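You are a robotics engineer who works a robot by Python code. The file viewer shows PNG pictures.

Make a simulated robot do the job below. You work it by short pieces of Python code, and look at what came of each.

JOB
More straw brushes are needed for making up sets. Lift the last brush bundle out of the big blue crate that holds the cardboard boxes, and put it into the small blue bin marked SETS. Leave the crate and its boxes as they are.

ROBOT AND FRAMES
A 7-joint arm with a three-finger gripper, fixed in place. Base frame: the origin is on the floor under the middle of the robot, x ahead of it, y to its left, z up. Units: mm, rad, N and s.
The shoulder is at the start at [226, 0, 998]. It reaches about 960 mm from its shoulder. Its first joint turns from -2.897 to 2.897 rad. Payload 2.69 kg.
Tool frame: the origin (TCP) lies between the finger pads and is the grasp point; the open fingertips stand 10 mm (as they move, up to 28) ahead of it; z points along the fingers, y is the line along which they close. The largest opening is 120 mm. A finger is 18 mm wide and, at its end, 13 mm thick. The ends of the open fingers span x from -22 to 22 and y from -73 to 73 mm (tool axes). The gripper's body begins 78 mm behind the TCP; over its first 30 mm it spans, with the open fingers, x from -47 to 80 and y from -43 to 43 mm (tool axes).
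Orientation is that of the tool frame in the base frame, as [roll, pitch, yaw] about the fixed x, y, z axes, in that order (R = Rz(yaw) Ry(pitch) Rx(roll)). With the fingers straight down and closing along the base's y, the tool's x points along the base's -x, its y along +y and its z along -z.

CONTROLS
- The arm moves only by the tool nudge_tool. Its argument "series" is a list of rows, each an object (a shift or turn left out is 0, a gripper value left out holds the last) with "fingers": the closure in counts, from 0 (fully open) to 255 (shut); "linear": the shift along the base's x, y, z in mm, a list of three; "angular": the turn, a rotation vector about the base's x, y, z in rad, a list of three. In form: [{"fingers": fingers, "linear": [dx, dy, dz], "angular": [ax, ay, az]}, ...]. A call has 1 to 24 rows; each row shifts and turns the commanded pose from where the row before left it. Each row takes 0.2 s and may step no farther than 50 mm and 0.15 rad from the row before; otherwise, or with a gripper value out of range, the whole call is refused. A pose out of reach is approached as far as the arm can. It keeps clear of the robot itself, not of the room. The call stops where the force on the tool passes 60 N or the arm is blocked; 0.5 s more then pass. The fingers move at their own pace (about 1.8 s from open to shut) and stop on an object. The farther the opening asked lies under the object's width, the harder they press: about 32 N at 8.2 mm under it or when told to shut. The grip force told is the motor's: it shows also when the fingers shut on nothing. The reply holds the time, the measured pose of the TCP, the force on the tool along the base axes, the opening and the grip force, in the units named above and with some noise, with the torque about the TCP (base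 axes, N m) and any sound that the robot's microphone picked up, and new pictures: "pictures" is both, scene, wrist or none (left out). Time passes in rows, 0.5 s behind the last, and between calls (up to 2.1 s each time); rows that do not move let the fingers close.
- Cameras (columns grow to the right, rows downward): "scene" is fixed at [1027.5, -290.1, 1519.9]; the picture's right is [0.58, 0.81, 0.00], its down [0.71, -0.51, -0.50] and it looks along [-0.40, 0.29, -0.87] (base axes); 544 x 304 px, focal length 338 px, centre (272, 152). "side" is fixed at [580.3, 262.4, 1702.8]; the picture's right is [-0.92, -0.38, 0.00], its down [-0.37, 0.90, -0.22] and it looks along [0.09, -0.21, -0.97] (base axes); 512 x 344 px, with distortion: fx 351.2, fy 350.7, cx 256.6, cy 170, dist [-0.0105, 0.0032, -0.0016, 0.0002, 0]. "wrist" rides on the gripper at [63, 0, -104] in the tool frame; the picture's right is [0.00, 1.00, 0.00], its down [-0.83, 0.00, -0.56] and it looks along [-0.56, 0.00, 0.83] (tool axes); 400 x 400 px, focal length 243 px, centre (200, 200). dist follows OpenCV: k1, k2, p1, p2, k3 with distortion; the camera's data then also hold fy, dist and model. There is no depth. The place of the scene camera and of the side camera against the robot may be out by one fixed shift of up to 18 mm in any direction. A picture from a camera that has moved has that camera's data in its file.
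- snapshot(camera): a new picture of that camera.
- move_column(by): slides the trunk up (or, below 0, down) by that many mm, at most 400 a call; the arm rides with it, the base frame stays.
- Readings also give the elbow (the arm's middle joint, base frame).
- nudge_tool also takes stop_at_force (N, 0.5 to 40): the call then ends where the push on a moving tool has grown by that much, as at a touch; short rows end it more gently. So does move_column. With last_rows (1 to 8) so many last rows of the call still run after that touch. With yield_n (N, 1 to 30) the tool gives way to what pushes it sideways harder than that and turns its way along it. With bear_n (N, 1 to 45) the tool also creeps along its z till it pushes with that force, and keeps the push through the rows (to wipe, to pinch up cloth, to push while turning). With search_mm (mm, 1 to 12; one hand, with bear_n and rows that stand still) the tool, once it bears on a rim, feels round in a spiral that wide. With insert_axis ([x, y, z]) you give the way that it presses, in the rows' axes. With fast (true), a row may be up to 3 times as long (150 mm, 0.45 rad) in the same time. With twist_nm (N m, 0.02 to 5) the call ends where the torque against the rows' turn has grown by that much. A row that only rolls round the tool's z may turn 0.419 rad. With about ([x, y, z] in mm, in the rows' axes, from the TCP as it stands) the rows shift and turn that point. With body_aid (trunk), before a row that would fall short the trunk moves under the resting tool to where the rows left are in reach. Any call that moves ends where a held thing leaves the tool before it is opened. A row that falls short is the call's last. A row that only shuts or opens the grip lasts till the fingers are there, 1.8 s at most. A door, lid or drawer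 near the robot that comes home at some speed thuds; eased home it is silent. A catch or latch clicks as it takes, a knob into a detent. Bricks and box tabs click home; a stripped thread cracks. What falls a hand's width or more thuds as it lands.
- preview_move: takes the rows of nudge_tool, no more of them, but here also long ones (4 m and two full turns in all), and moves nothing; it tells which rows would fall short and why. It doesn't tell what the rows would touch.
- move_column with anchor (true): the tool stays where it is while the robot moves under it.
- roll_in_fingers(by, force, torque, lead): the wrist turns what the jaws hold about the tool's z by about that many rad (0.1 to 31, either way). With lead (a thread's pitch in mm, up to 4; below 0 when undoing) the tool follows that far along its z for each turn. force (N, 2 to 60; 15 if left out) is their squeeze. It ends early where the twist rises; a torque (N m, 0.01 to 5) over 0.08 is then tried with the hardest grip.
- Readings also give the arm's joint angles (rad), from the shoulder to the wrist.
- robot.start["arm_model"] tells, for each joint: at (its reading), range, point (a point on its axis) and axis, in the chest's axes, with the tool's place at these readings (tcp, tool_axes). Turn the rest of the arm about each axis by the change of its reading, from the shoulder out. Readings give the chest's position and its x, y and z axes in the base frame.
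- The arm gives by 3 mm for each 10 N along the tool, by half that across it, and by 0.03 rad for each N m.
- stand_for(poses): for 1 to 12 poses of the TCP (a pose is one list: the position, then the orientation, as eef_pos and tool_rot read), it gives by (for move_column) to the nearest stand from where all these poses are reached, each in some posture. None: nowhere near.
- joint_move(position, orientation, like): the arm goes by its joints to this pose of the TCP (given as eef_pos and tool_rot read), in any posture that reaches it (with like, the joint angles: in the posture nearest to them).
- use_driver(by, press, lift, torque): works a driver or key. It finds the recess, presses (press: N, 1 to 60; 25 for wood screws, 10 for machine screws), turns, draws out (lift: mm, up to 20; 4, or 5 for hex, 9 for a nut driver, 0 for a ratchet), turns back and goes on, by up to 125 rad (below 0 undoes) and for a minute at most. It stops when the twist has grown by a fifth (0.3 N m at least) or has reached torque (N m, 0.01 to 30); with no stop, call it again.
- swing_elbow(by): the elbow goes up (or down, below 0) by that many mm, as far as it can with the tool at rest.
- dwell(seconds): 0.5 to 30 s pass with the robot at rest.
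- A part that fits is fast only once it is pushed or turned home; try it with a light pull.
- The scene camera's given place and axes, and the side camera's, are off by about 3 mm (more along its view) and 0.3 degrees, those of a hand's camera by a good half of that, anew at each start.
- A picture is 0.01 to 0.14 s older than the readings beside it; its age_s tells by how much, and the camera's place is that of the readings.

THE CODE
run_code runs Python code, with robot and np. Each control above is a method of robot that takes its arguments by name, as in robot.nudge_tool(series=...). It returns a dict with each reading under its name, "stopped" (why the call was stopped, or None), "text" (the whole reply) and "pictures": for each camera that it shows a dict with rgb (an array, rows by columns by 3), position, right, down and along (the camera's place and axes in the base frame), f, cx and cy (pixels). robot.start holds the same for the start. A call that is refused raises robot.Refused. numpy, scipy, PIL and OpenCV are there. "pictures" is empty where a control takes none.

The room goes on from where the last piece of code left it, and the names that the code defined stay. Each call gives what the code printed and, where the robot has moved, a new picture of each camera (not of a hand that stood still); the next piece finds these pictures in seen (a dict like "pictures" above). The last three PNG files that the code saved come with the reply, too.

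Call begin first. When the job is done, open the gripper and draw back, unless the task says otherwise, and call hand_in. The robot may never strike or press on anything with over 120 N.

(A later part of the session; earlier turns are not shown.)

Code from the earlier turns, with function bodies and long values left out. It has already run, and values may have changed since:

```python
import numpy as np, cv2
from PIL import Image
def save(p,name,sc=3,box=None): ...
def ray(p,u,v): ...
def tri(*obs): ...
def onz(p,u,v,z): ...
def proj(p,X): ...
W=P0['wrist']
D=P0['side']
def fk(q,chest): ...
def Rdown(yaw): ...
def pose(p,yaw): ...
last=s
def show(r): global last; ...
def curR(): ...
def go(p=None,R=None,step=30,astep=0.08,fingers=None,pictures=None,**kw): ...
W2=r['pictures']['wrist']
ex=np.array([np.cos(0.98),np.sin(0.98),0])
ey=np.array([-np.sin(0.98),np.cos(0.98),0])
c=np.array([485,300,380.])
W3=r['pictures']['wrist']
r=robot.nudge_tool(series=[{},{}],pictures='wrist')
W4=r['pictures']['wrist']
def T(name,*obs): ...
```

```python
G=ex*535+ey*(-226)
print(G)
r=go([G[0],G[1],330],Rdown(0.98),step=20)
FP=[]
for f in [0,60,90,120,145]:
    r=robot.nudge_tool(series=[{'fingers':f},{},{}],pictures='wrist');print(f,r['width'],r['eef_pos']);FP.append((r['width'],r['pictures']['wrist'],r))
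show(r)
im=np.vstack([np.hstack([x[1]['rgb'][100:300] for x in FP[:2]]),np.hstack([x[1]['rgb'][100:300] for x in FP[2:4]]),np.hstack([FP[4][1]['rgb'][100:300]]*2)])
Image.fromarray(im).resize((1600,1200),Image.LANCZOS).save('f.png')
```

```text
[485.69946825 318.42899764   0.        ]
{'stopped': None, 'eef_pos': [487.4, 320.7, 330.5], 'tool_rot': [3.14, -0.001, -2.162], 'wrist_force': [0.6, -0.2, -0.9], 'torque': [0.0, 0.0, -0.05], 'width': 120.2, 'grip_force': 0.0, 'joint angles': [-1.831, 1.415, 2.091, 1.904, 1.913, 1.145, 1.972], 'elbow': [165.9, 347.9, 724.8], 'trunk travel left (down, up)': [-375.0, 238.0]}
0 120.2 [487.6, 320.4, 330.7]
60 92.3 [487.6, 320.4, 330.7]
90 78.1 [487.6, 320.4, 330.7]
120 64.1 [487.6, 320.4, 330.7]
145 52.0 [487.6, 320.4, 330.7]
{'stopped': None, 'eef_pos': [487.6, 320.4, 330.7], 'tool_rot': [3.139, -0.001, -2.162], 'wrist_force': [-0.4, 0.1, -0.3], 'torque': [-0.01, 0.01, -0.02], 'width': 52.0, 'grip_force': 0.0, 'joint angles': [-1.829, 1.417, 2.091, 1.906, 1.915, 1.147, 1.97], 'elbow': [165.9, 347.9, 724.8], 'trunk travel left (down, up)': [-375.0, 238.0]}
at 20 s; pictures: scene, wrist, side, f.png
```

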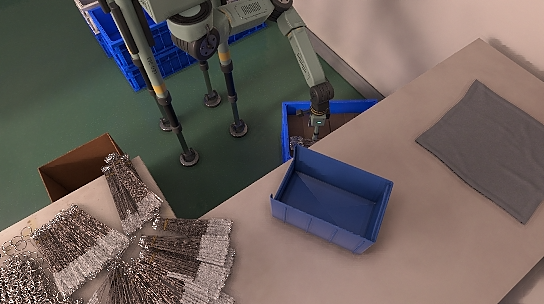

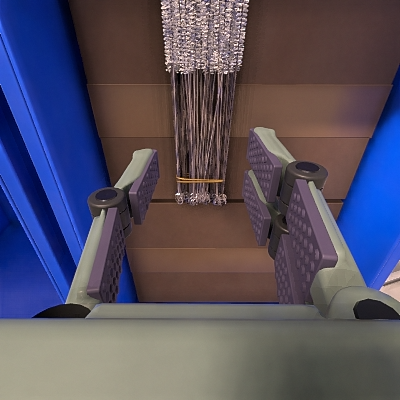

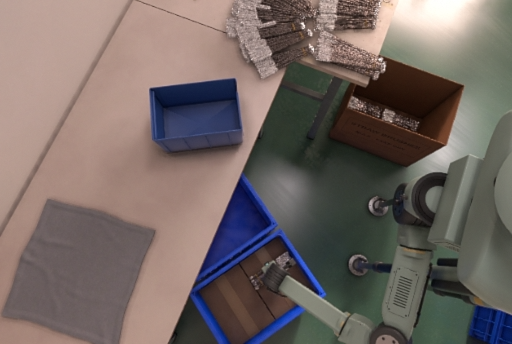

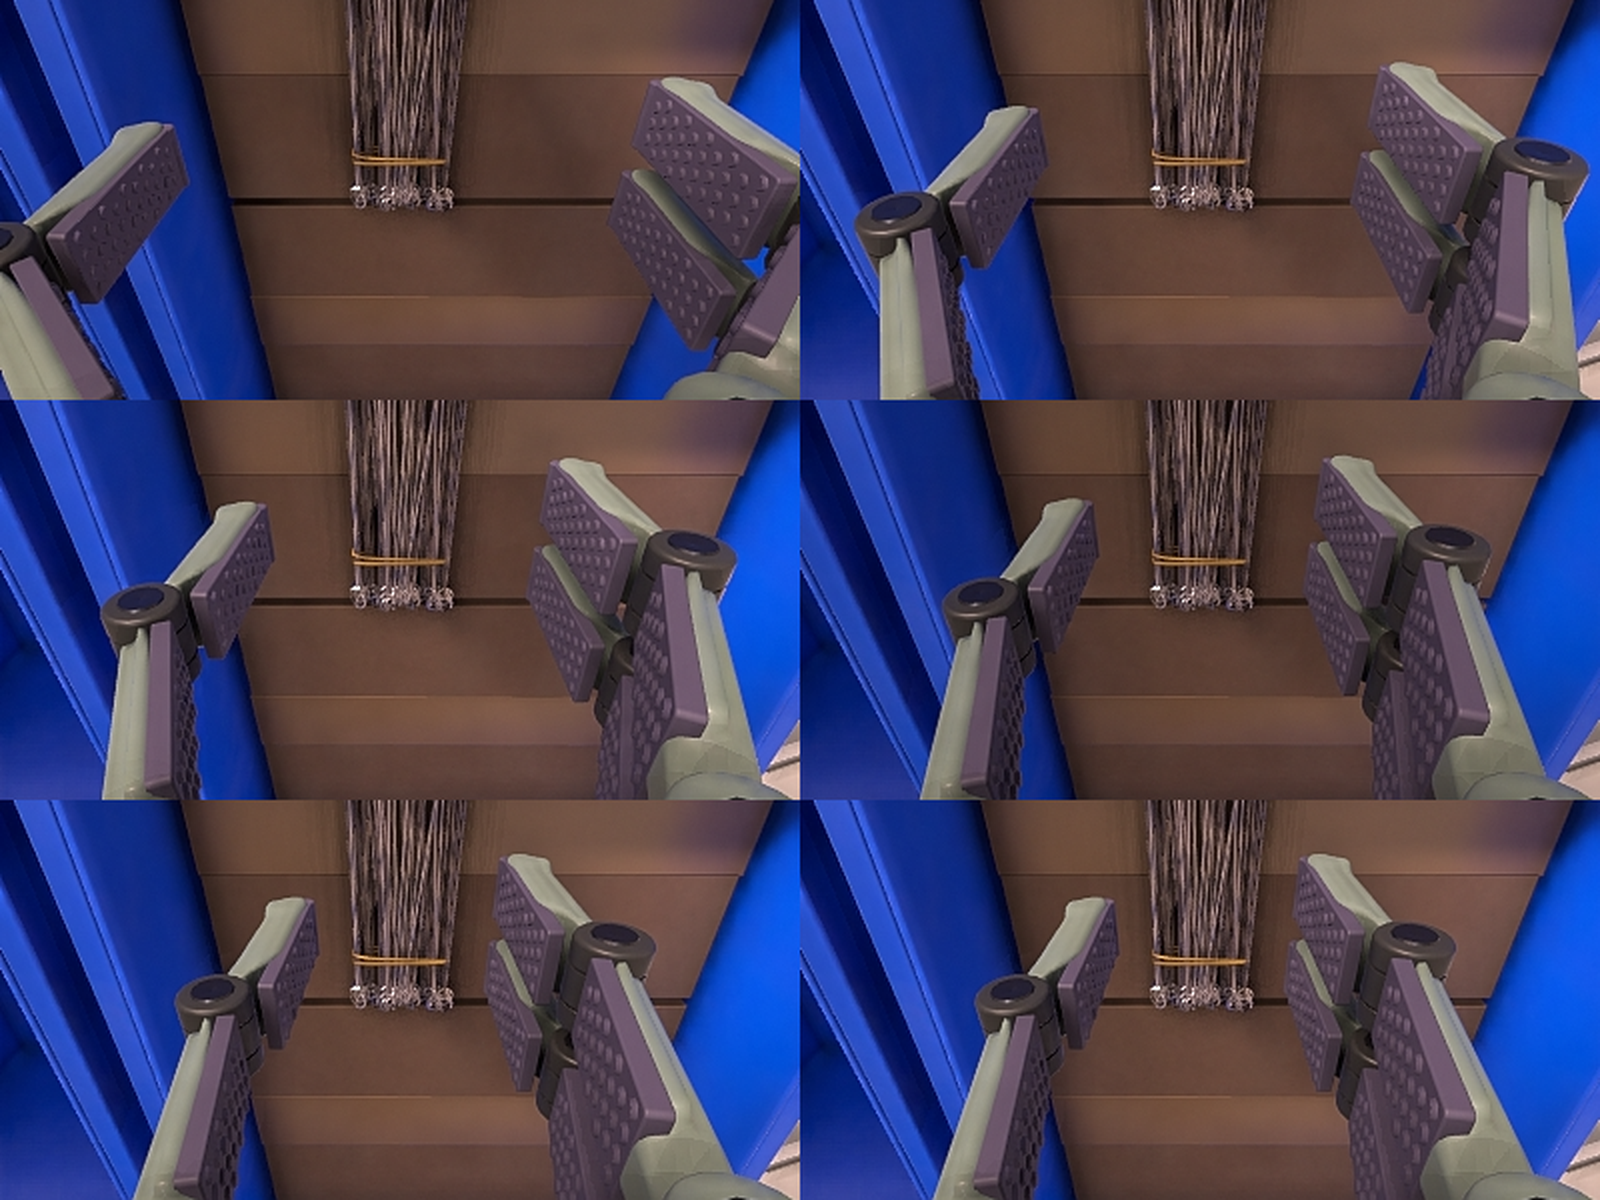

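```python
r=robot.nudge_tool(series=[{'fingers':88},{}]);show(r)
r=go([G[0],G[1],255],Rdown(0.98),step=12)
r=robot.nudge_tool(series=[{},{}],pictures='wrist');show(r);W5=r['pictures']['wrist'];save(W5,'w.png',3)
```

```text
{'stopped': None, 'eef_pos': [487.7, 320.4, 330.7], 'tool_rot': [3.139, -0.001, -2.162], 'wrist_force': [0.6, 0.4, -0.1], 'torque': [-0.03, 0.0, -0.02], 'width': 78.5, 'grip_force': 0.0, 'joint angles': [-1.829, 1.417, 2.091, 1.906, 1.915, 1.147, 1.97], 'elbow': [165.9, 347.9, 724.8], 'trunk travel left (down, up)': [-375.0, 238.0]}
{'stopped': None, 'eef_pos': [486.0, 316.8, 254.1], 'tool_rot': [3.139, -0.001, -2.162], 'wrist_force': [0.7, -0.2, -0.4], 'torque': [0.01, 0.0, 0.0], 'width': 78.5, 'grip_force': 0.1, 'joint angles': [-1.789, 1.295, 2.189, 1.758, 2.012, 1.052, 1.986], 'elbow': [184.0, 340.1, 681.3], 'trunk travel left (down, up)': [-375.0, 238.0]}
{'stopped': None, 'eef_pos': [486.0, 316.9, 254.4], 'tool_rot': [3.139, -0.001, -2.162], 'wrist_force': [0.7, -0.6, 0.1], 'torque': [0.0, 0.02, -0.01], 'width': 78.5, 'grip_force': 0.1, 'joint angles': [-1.789, 1.297, 2.189, 1.759, 2.014, 1.052, 1.984], 'elbow': [180.3, 337.9, 683.5], 'trunk travel left (down, up)': [-375.0, 238.0]}
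at 23 s; pictures: scene, wrist, side, w.png
```

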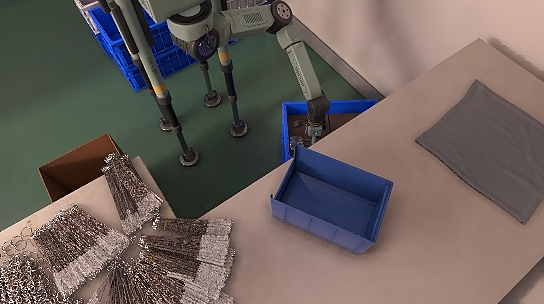

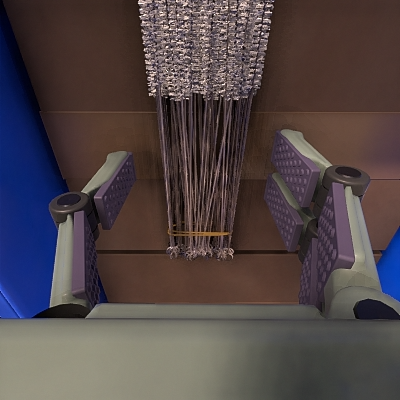

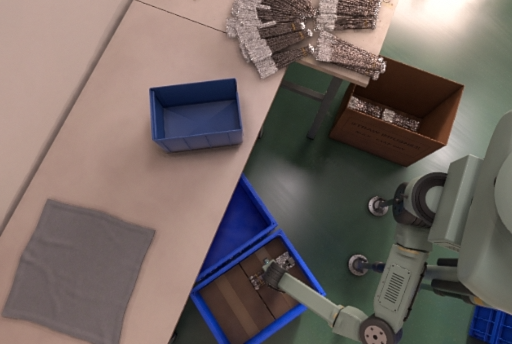

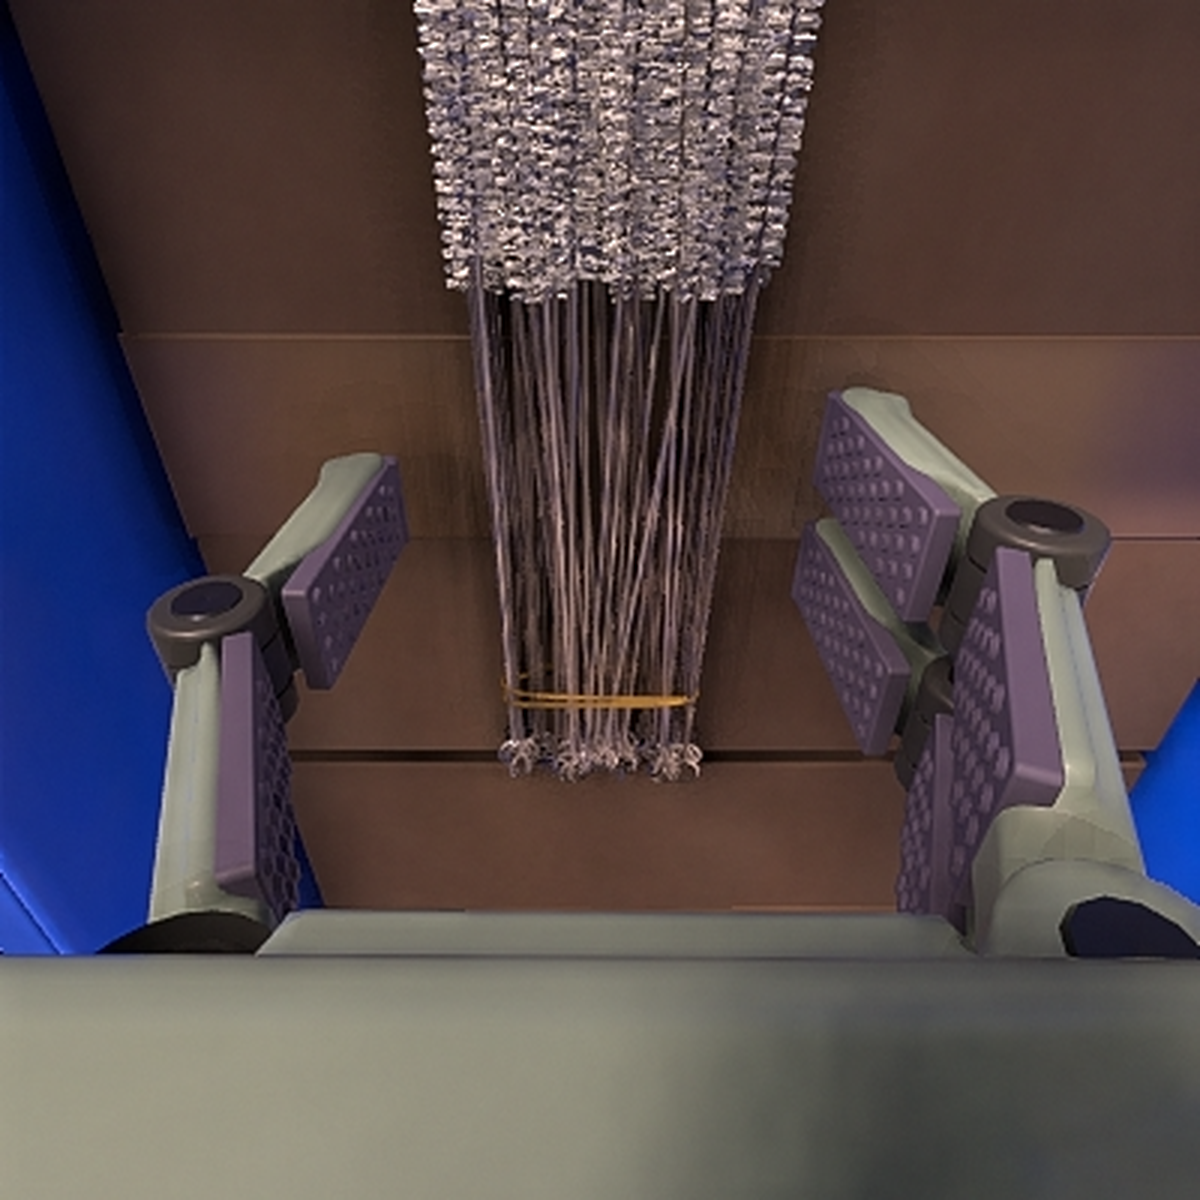

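```python
r=robot.nudge_tool(series=[{'linear':[0,0,-4]}]*4+[{'linear':[0,0,-1.5]}]*11,stop_at_force=3,pictures='wrist');show(r);save(r['pictures']['wrist'],'w.png',3)
```

```text
{'stopped': "stopped in row 12: the force on the tool changed by as much as was asked; the commanded pose now lies on the row's line, as far along as the tool got", 'eef_pos': [484.5, 317.7, 229.1], 'tool_rot': [3.139, -0.001, -2.162], 'wrist_force': [0.1, -0.1, 0.7], 'torque': [0.0, -0.04, 0.03], 'width': 78.5, 'grip_force': 0.1, 'joint angles': [-1.772, 1.262, 2.218, 1.698, 2.03, 1.012, 1.997], 'elbow': [188.2, 337.6, 668.3], 'trunk travel left (down, up)': [-376.0, 237.0]}
at 26 s; pictures: scene, wrist, side, w.png
```

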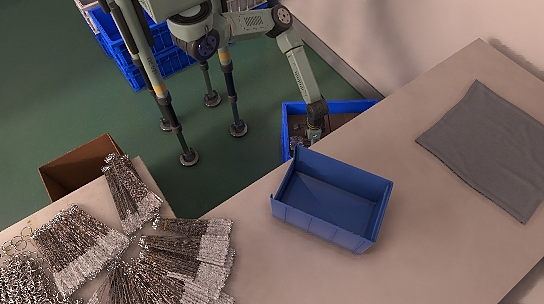

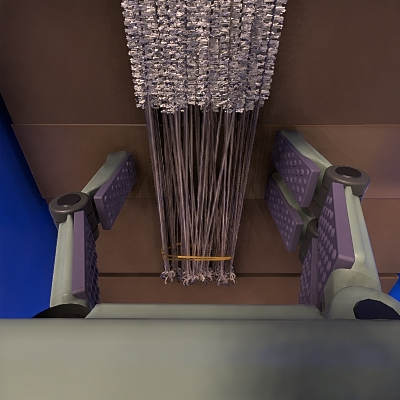

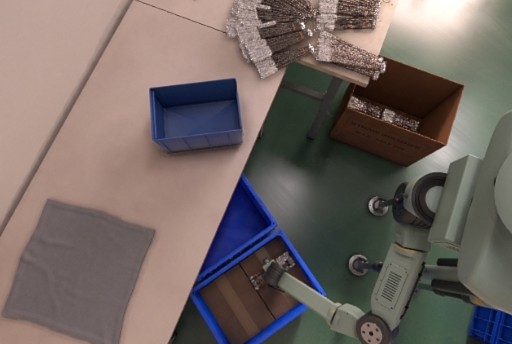

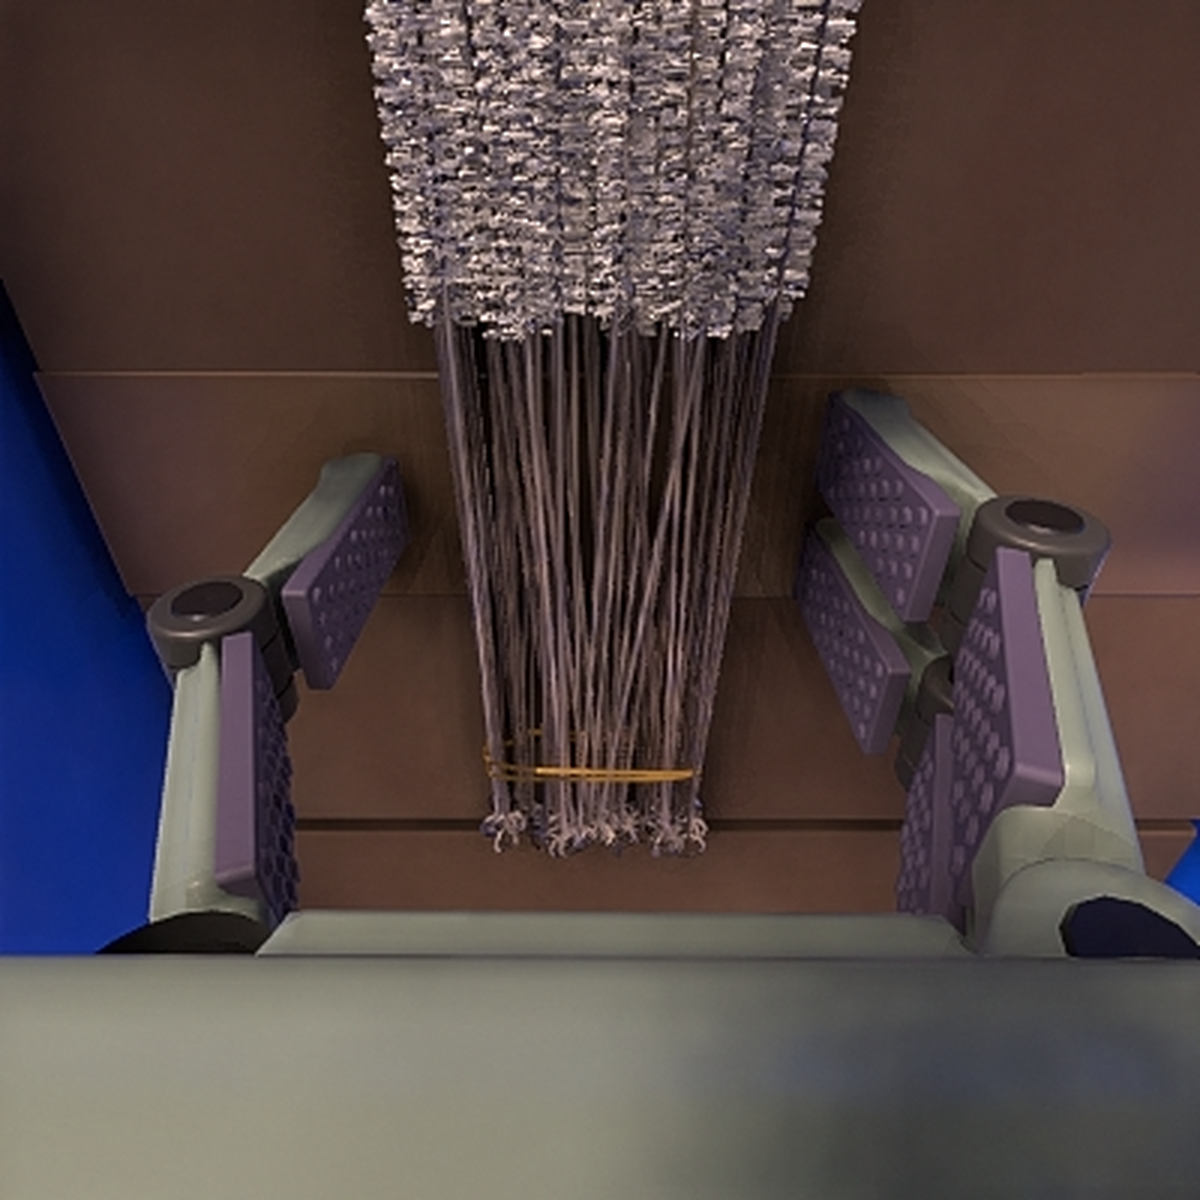

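```python
r=robot.nudge_tool(series=[{'linear':[0,0,4.5]},{},{}]);show(r)
for f in [125,140,150,160,170]:
    r=robot.nudge_tool(series=[{'fingers':f},{},{}],pictures='wrist');print(f,r['width'],r['grip_force'],r['wrist_force'],r['eef_pos'],r['stopped'])
    if r['grip_force']>25 or abs(r['wrist_force'][2])>10:break
show(r);save(r['pictures']['wrist'],'w.png',3)
```

```text
{'stopped': None, 'eef_pos': [485.1, 316.4, 233.8], 'tool_rot': [3.139, -0.001, -2.162], 'wrist_force': [0.5, 0.2, 0.0], 'torque': [0.01, -0.01, -0.01], 'width': 78.5, 'grip_force': 0.0, 'joint angles': [-1.772, 1.269, 2.215, 1.709, 2.028, 1.018, 1.991], 'elbow': [183.0, 336.0, 673.3], 'trunk travel left (down, up)': [-376.0, 237.0]}
125 60.8 0.0 [-0.2, -0.6, 0.6] [485.1, 316.4, 233.7] None
140 54.1 0.1 [-0.2, 0.4, -0.3] [485.1, 316.4, 233.7] None
150 53.2 11.8 [0.3, -0.1, 0.7] [485.1, 316.4, 233.8] None
160 53.2 30.8 [-0.2, 0.2, 1.1] [485.1, 316.4, 233.8] None
{'stopped': None, 'eef_pos': [485.1, 316.4, 233.8], 'tool_rot': [3.139, -0.001, -2.162], 'wrist_force': [-0.2, 0.2, 1.1], 'torque': [-0.03, -0.02, -0.02], 'width': 53.2, 'grip_force': 30.8, 'joint angles': [-1.772, 1.269, 2.215, 1.709, 2.026, 1.018, 1.991], 'elbow': [187.0, 334.6, 671.1], 'trunk travel left (down, up)': [-376.0, 237.0]}
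at 31 s; pictures: scene, wrist, side, w.png
```

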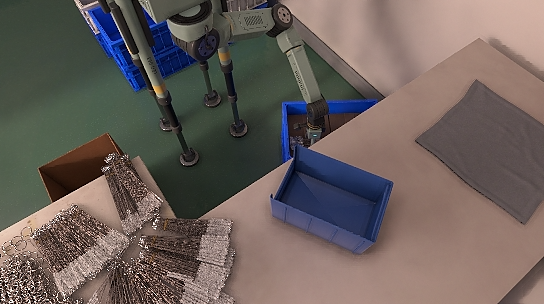

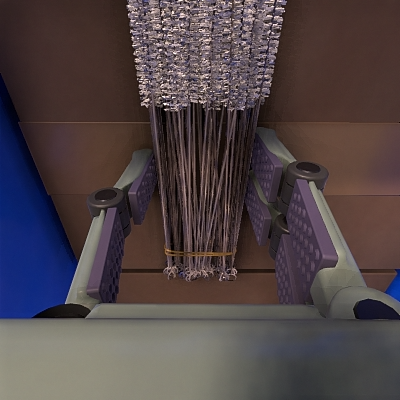

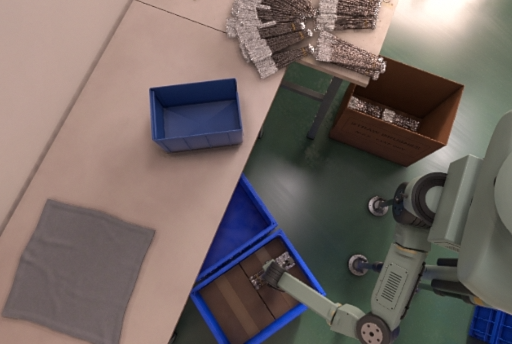

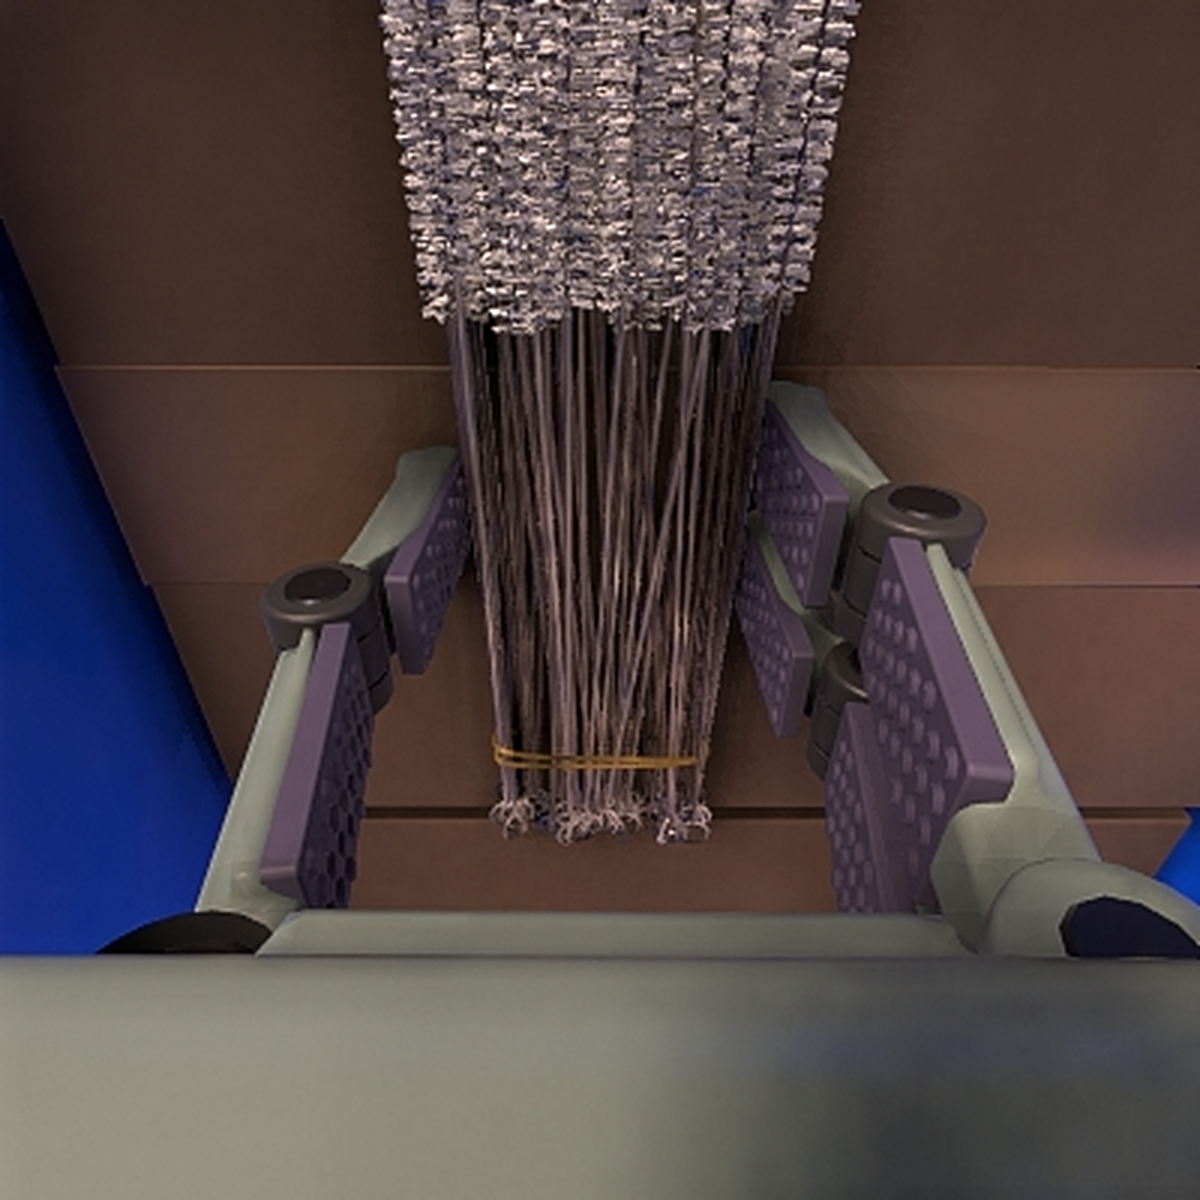

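```python
Wg=r['pictures']['wrist']
rows=[{'fingers':165,'linear':[0,0,3]},{'linear':(ex*2+[0,0,4]).tolist()}]+[{'linear':(ex*5+[0,0,6]).tolist()}]*4
r=robot.nudge_tool(series=rows);show(r)
r=robot.nudge_tool(series=[{}]*5,pictures='wrist');show(r);save(r['pictures']['wrist'],'w.png',3)
```

```text
{'stopped': None, 'eef_pos': [497.7, 335.8, 264.6], 'tool_rot': [3.139, -0.001, -2.162], 'wrist_force': [0.3, 0.1, -0.5], 'torque': [-0.01, -0.02, 0.05], 'width': 53.2, 'grip_force': 30.7, 'joint angles': [-1.758, 1.326, 2.162, 1.717, 1.95, 1.049, 2.026], 'elbow': [191.0, 344.9, 693.6], 'trunk travel left (down, up)': [-376.0, 237.0]}
{'stopped': None, 'eef_pos': [497.6, 336.0, 264.5], 'tool_rot': [3.139, -0.001, -2.162], 'wrist_force': [0.2, 0.8, -1.9], 'torque': [0.0, 0.01, -0.01], 'width': 53.2, 'grip_force': 30.5, 'joint angles': [-1.758, 1.326, 2.162, 1.717, 1.95, 1.049, 2.026], 'elbow': [191.0, 344.9, 693.6], 'trunk travel left (down, up)': [-376.0, 237.0]}
at 34 s; pictures: scene, wrist, side, w.png
```

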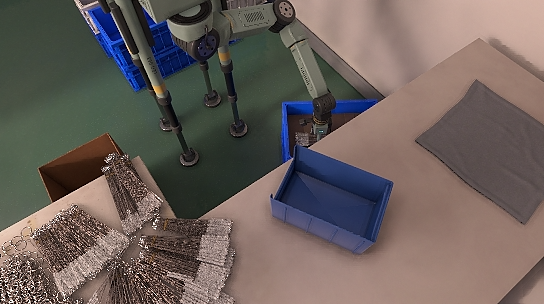

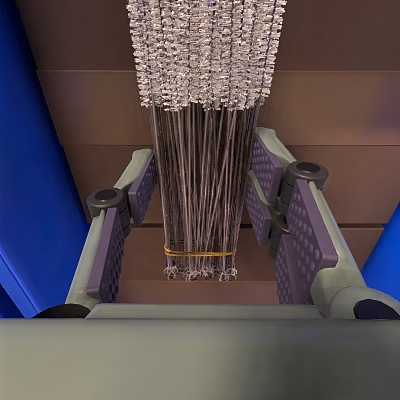

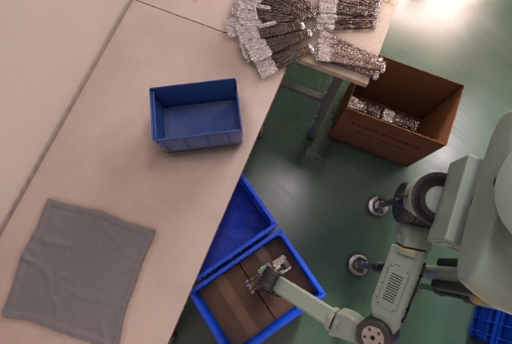

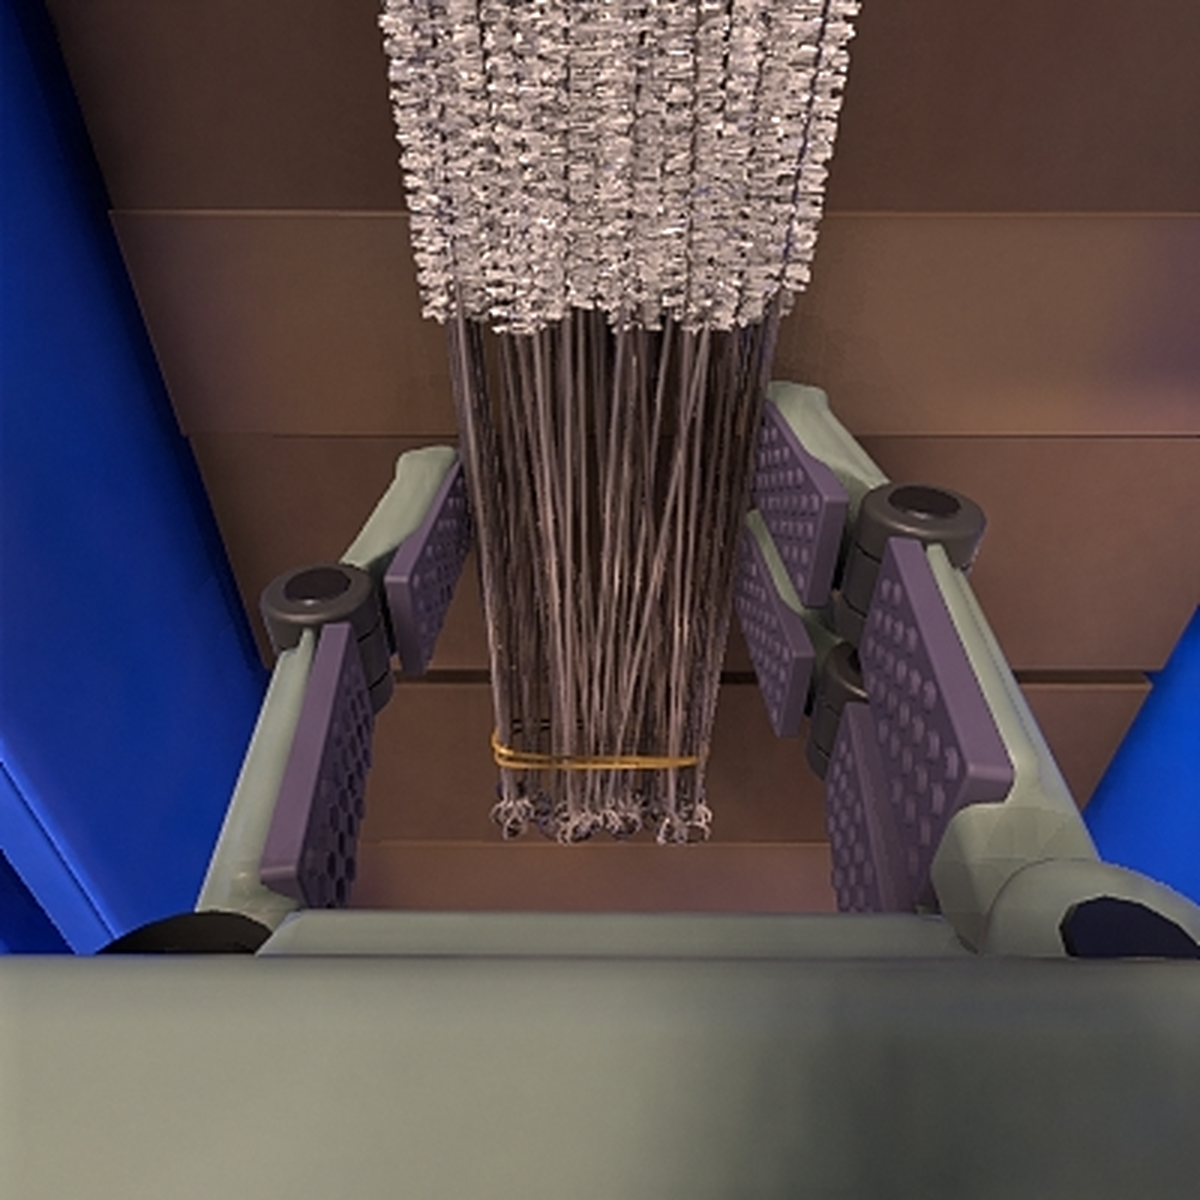

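```python
r=go([497,336,400],Rdown(0.98),step=15)
r=go([497,320,780],Rdown(0.98),step=22,pictures='wrist');save(r['pictures']['wrist'],'w.png',2)
if not r['stopped'] and r['width']>50:
    r=robot.move_column(by=200);show(r)
```

```text
{'stopped': None, 'eef_pos': [496.3, 335.5, 401.5], 'tool_rot': [3.139, 0.001, -2.162], 'wrist_force': [0.7, -0.2, -0.6], 'torque': [0.01, -0.03, 0.0], 'width': 53.2, 'grip_force': 30.2, 'joint angles': [-1.84, 1.534, 1.984, 1.955, 1.772, 1.206, 2.002], 'elbow': [160.7, 354.1, 772.4], 'trunk travel left (down, up)': [-376.0, 237.0]}
{'stopped': None, 'eef_pos': [496.2, 318.0, 781.4], 'tool_rot': [-3.133, 0.003, -2.16], 'wrist_force': [0.1, -0.4, -0.5], 'torque': [0.05, -0.02, -0.03], 'width': 53.2, 'grip_force': 30.7, 'joint angles': [-1.929, 1.934, 1.227, 1.925, 1.103, 1.733, 2.059], 'elbow': [140.1, 323.3, 938.9], 'trunk travel left (down, up)': [-376.0, 237.0]}
{'stopped': None, 'eef_pos': [497.2, 317.6, 979.7], 'tool_rot': [-3.133, 0.003, -2.16], 'wrist_force': [0.7, 0.0, -0.4], 'torque': [0.03, -0.01, -0.01], 'width': 53.2, 'grip_force': 31.1, 'joint angles': [-1.929, 1.936, 1.225, 1.923, 1.101, 1.735, 2.059], 'elbow': [141.0, 322.3, 1136.3], 'trunk travel left (down, up)': [-576.0, 37.0]}
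at 43 s; pictures: scene, wrist, side, w.png
```

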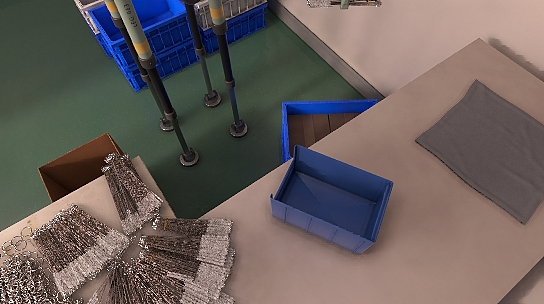

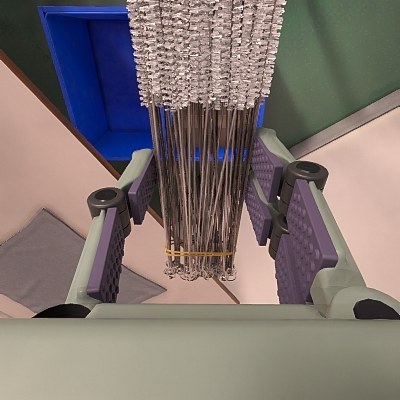

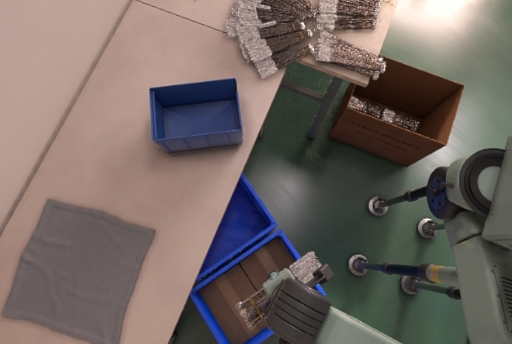

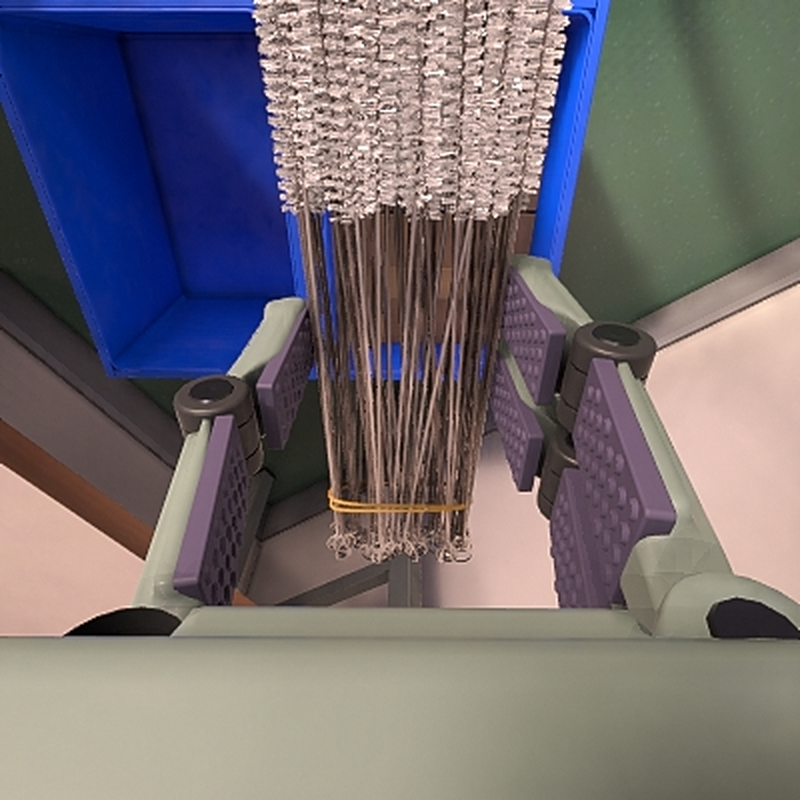

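```python
yb=0.51
bx=np.array([np.cos(yb),np.sin(yb),0]);by_=np.array([-np.sin(yb),np.cos(yb),0])
B=np.array([866,-11,0.])
p1=B-bx*90+by_*130+[0,0,960]
pv=robot.preview_move(series=[{'linear':(p1-last['eef_pos']).tolist(),'angular':[0,0,yb-0.98]},{'linear':(-by_*260).tolist()},{'linear':(by_*130+bx*90).tolist()},{'linear':[0,0,-210]}]);print(pv['text'])
if 'every row' in pv['text']:
    r=go(p1,Rdown(yb),step=22)
    r=robot.nudge_tool(series=[{},{}],pictures='wrist');show(r);B1=r['pictures']['wrist'];save(B1,'b1.png',3)
    r=go(p1-by_*260,Rdown(yb),step=22)
    r=robot.nudge_tool(series=[{},{}],pictures='wrist');show(r);B2=r['pictures']['wrist'];save(B2,'b2.png',3)
```

```text
every row is in reach
{'stopped': None, 'eef_pos': [722.9, 58.4, 961.0], 'tool_rot': [3.14, -0.002, -2.631], 'wrist_force': [0.5, 0.6, 0.1], 'torque': [-0.04, -0.01, -0.01], 'width': 53.2, 'grip_force': 30.9, 'joint angles': [-1.012, 1.962, 1.414, 1.658, 1.164, 1.686, 1.93], 'elbow': [429.5, 259.5, 1139.6], 'trunk travel left (down, up)': [-576.0, 37.0]}
{'stopped': None, 'eef_pos': [722.6, 58.8, 961.1], 'tool_rot': [3.14, -0.001, -2.63], 'wrist_force': [0.1, -0.3, -1.1], 'torque': [0.01, 0.0, 0.01], 'width': 53.2, 'grip_force': 30.4, 'joint angles': [-1.014, 1.96, 1.414, 1.66, 1.166, 1.684, 1.93], 'elbow': [429.6, 260.9, 1141.7], 'trunk travel left (down, up)': [-576.0, 37.0]}
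{'stopped': None, 'eef_pos': [853.3, -170.0, 959.1], 'tool_rot': [3.14, 0.0, -2.63], 'wrist_force': [-0.8, 0.4, -0.6], 'torque': [0.01, 0.01, -0.04], 'width': 53.2, 'grip_force': 30.6, 'joint angles': [-0.208, 1.916, 1.616, 0.902, 1.269, 1.751, 1.916], 'elbow': [562.4, 32.2, 1119.3], 'trunk travel left (down, up)': [-576.0, 37.0]}
{'stopped': None, 'eef_pos': [853.5, -170.3, 959.5], 'tool_rot': [3.14, -0.001, -2.63], 'wrist_force': [0.0, -1.2, -1.4], 'torque': [0.0, 0.01, 0.03], 'width': 53.2, 'grip_force': 30.9, 'joint angles': [-0.206, 1.916, 1.616, 0.899, 1.269, 1.751, 1.918], 'elbow': [562.4, 32.2, 1119.3], 'trunk travel left (down, up)': [-576.0, 37.0]}
at 51 s; pictures: scene, wrist, side, b1.png, b2.png
```

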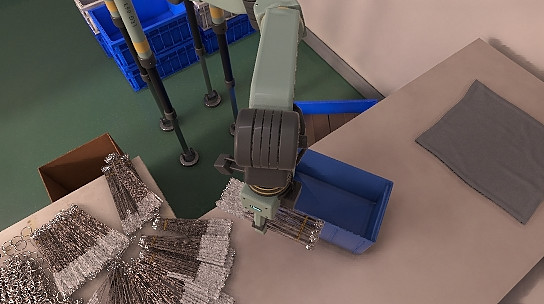

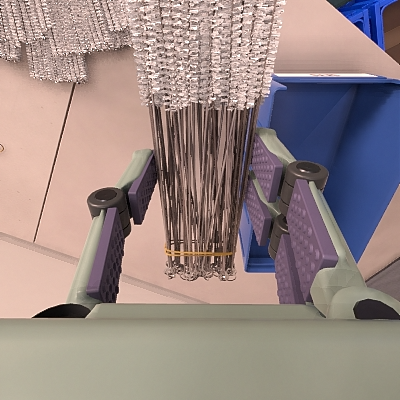

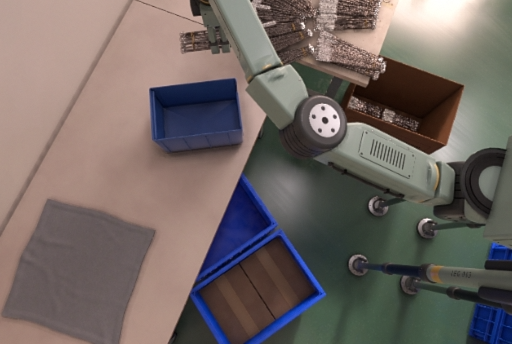

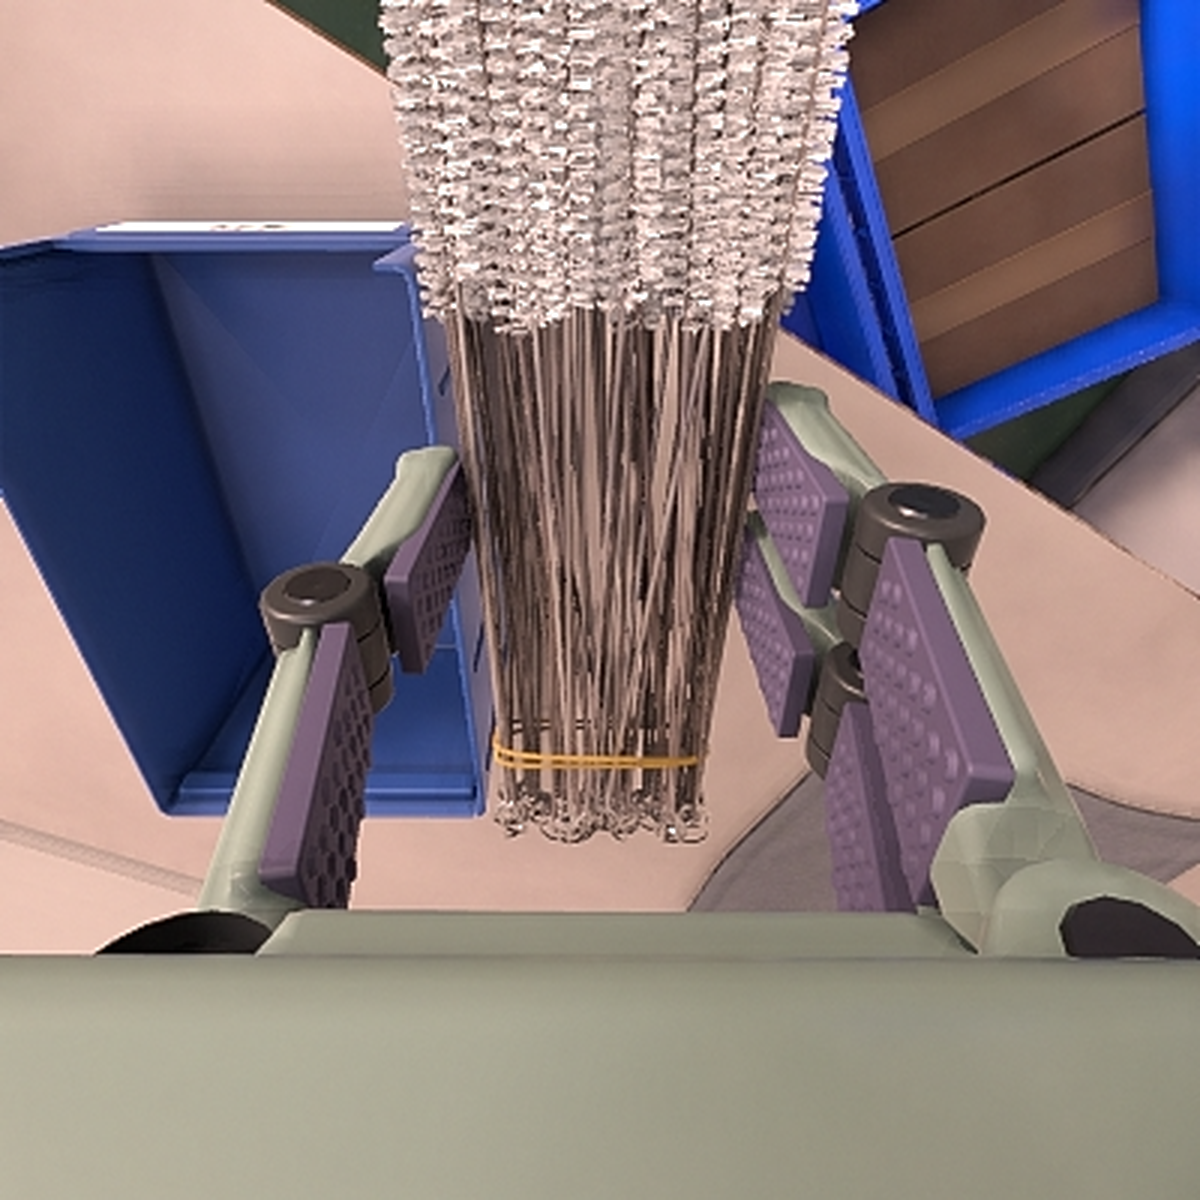

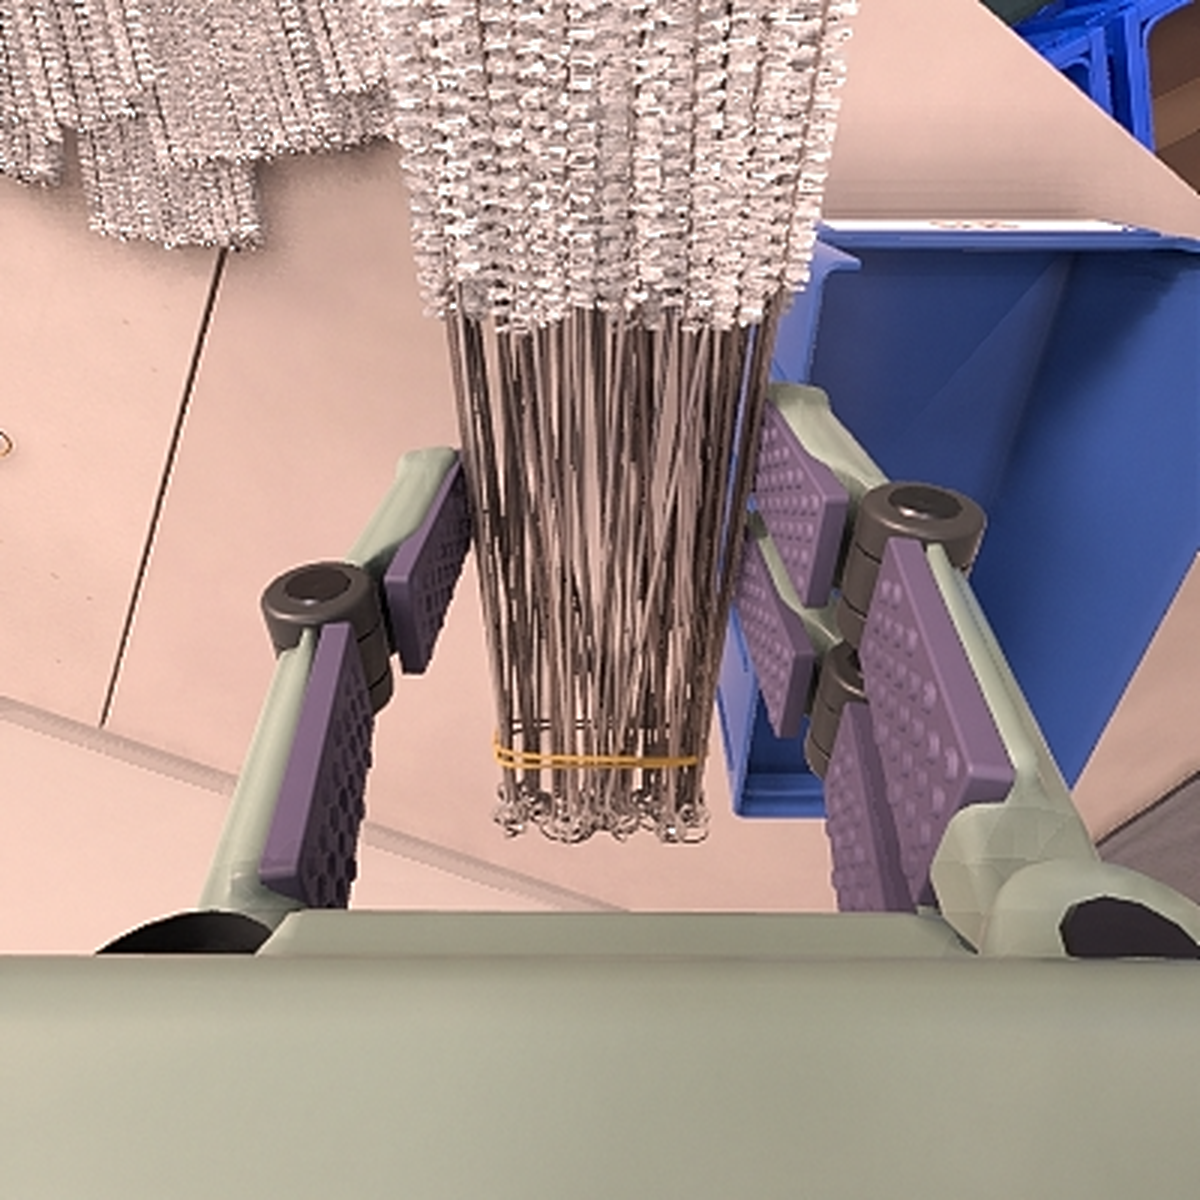

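```python
def TB(name,*obs):
    x,e=tri(*[(p,u/3,v/3) for p,u,v in obs]);print(name,x,e,'along',round((x-B)@bx,1),'across',round((x-B)@by_,1));return x
def OB(name,p,u,v,z):
    x=onz(p,u/3,v/3,z);print(name,x,'along',round((x-B)@bx,1),'across',round((x-B)@by_,1))
TB('back outer L',(B1,166,815),(B2,735,815))
TB('label text',(B1,250,227),(B2,975,226))
TB('label text + start',(B1,250,227),(B2,975,226),(W,686,699))
TB('label R top',(B2,1158,230),(W,761,680))
TB('label L top',(B1,96,231),(W,618,738))
TB('front top L tab',(B2,858,262),(W,606,822))
TB('front top R tab',(B1,374,264),(W,798,746))
OB('back outer R',B1,485,815,842)
OB('back inner',B1,400,797,842)
OB('back inner ledge',B1,400,776,830)
OB('front top R',B1,412,265,842)
OB('front top L',B2,822,262,842)
for z in (780,790,800):OB('lip inner',B1,250,252,z)
OB('floor back',B1,440,647,724)
OB('floor L',B1,152,256,724);OB('floor L',B1,250,570,724)
OB('floor R',B2,1075,256,724);OB('floor R',B2,990,520,724)
OB('floor back L (start)',W,724,857,724);OB('floor back R (start)',W,848,818,724)
save(W,'lab.png',12,(195,200,280,280))
save(B1,'b1.png',6,(0,60,180,290))
save(D,'side.png',9,(140,70,255,160))
```

```text
back outer L [1002.5  -15.7  839.8] [0.1, 0.1] along 116.8 across -70.7
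label text [762.  -67.3 769.6] [0.7, 0.7] along -118.2 across 1.6
label text + start [761.7 -66.6 768. ] [1.4, 0.8, 1.4] along -118.2 across 2.4
label R top [733.5 -18.9 781.8] [2.3, 2.3] along -119.5 across 57.8
label L top [ 786.5 -111.6  778.7] [0.1, 0.1] along -118.5 across -49.0
front top L tab [ 794.8 -121.1  842.5] [1.0, 1.0] along -115.9 across -61.3
front top R tab [730.8 -11.5 841.8] [0.5, 0.5] along -118.2 across 65.6
back outer R [927.7 111.9 842. ] along 113.8 across 77.1
back inner [935.3  73.7 842. ] along 101.8 across 40.1
back inner ledge [936.2  71.1 830. ] along 101.3 across 37.4
front top R [726.   -2.5 842. ] along -118.0 across 75.8
front top L [ 799.4 -130.6  842. ] along -116.5 across -71.9
lip inner [766.2 -62.2 780. ] along -112.1 across 4.0
lip inner [762.8 -59.2 790. ] along -113.6 across 8.3
lip inner [759.4 -56.1 800. ] along -115.1 across 12.7
floor back [942.2  72.8 724. ] along 107.4 across 35.9
floor L [ 807.4 -115.6  724. ] along -102.2 across -62.7
floor L [944.1 -38.2 724. ] along 54.9 across -61.9
floor R [ 7.441e+02 -4.000e-01  7.240e+02] along -101.2 across 68.8
floor R [853.1  62.7 724. ] along 24.7 across 70.6
floor back L (start) [987.7 -11.3 724. ] along 106.1 across -59.7
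floor back R (start) [934.5  90.3 724. ] along 109.2 across 55.0
at 51 s; pictures: lab.png, b1.png, side.png
```

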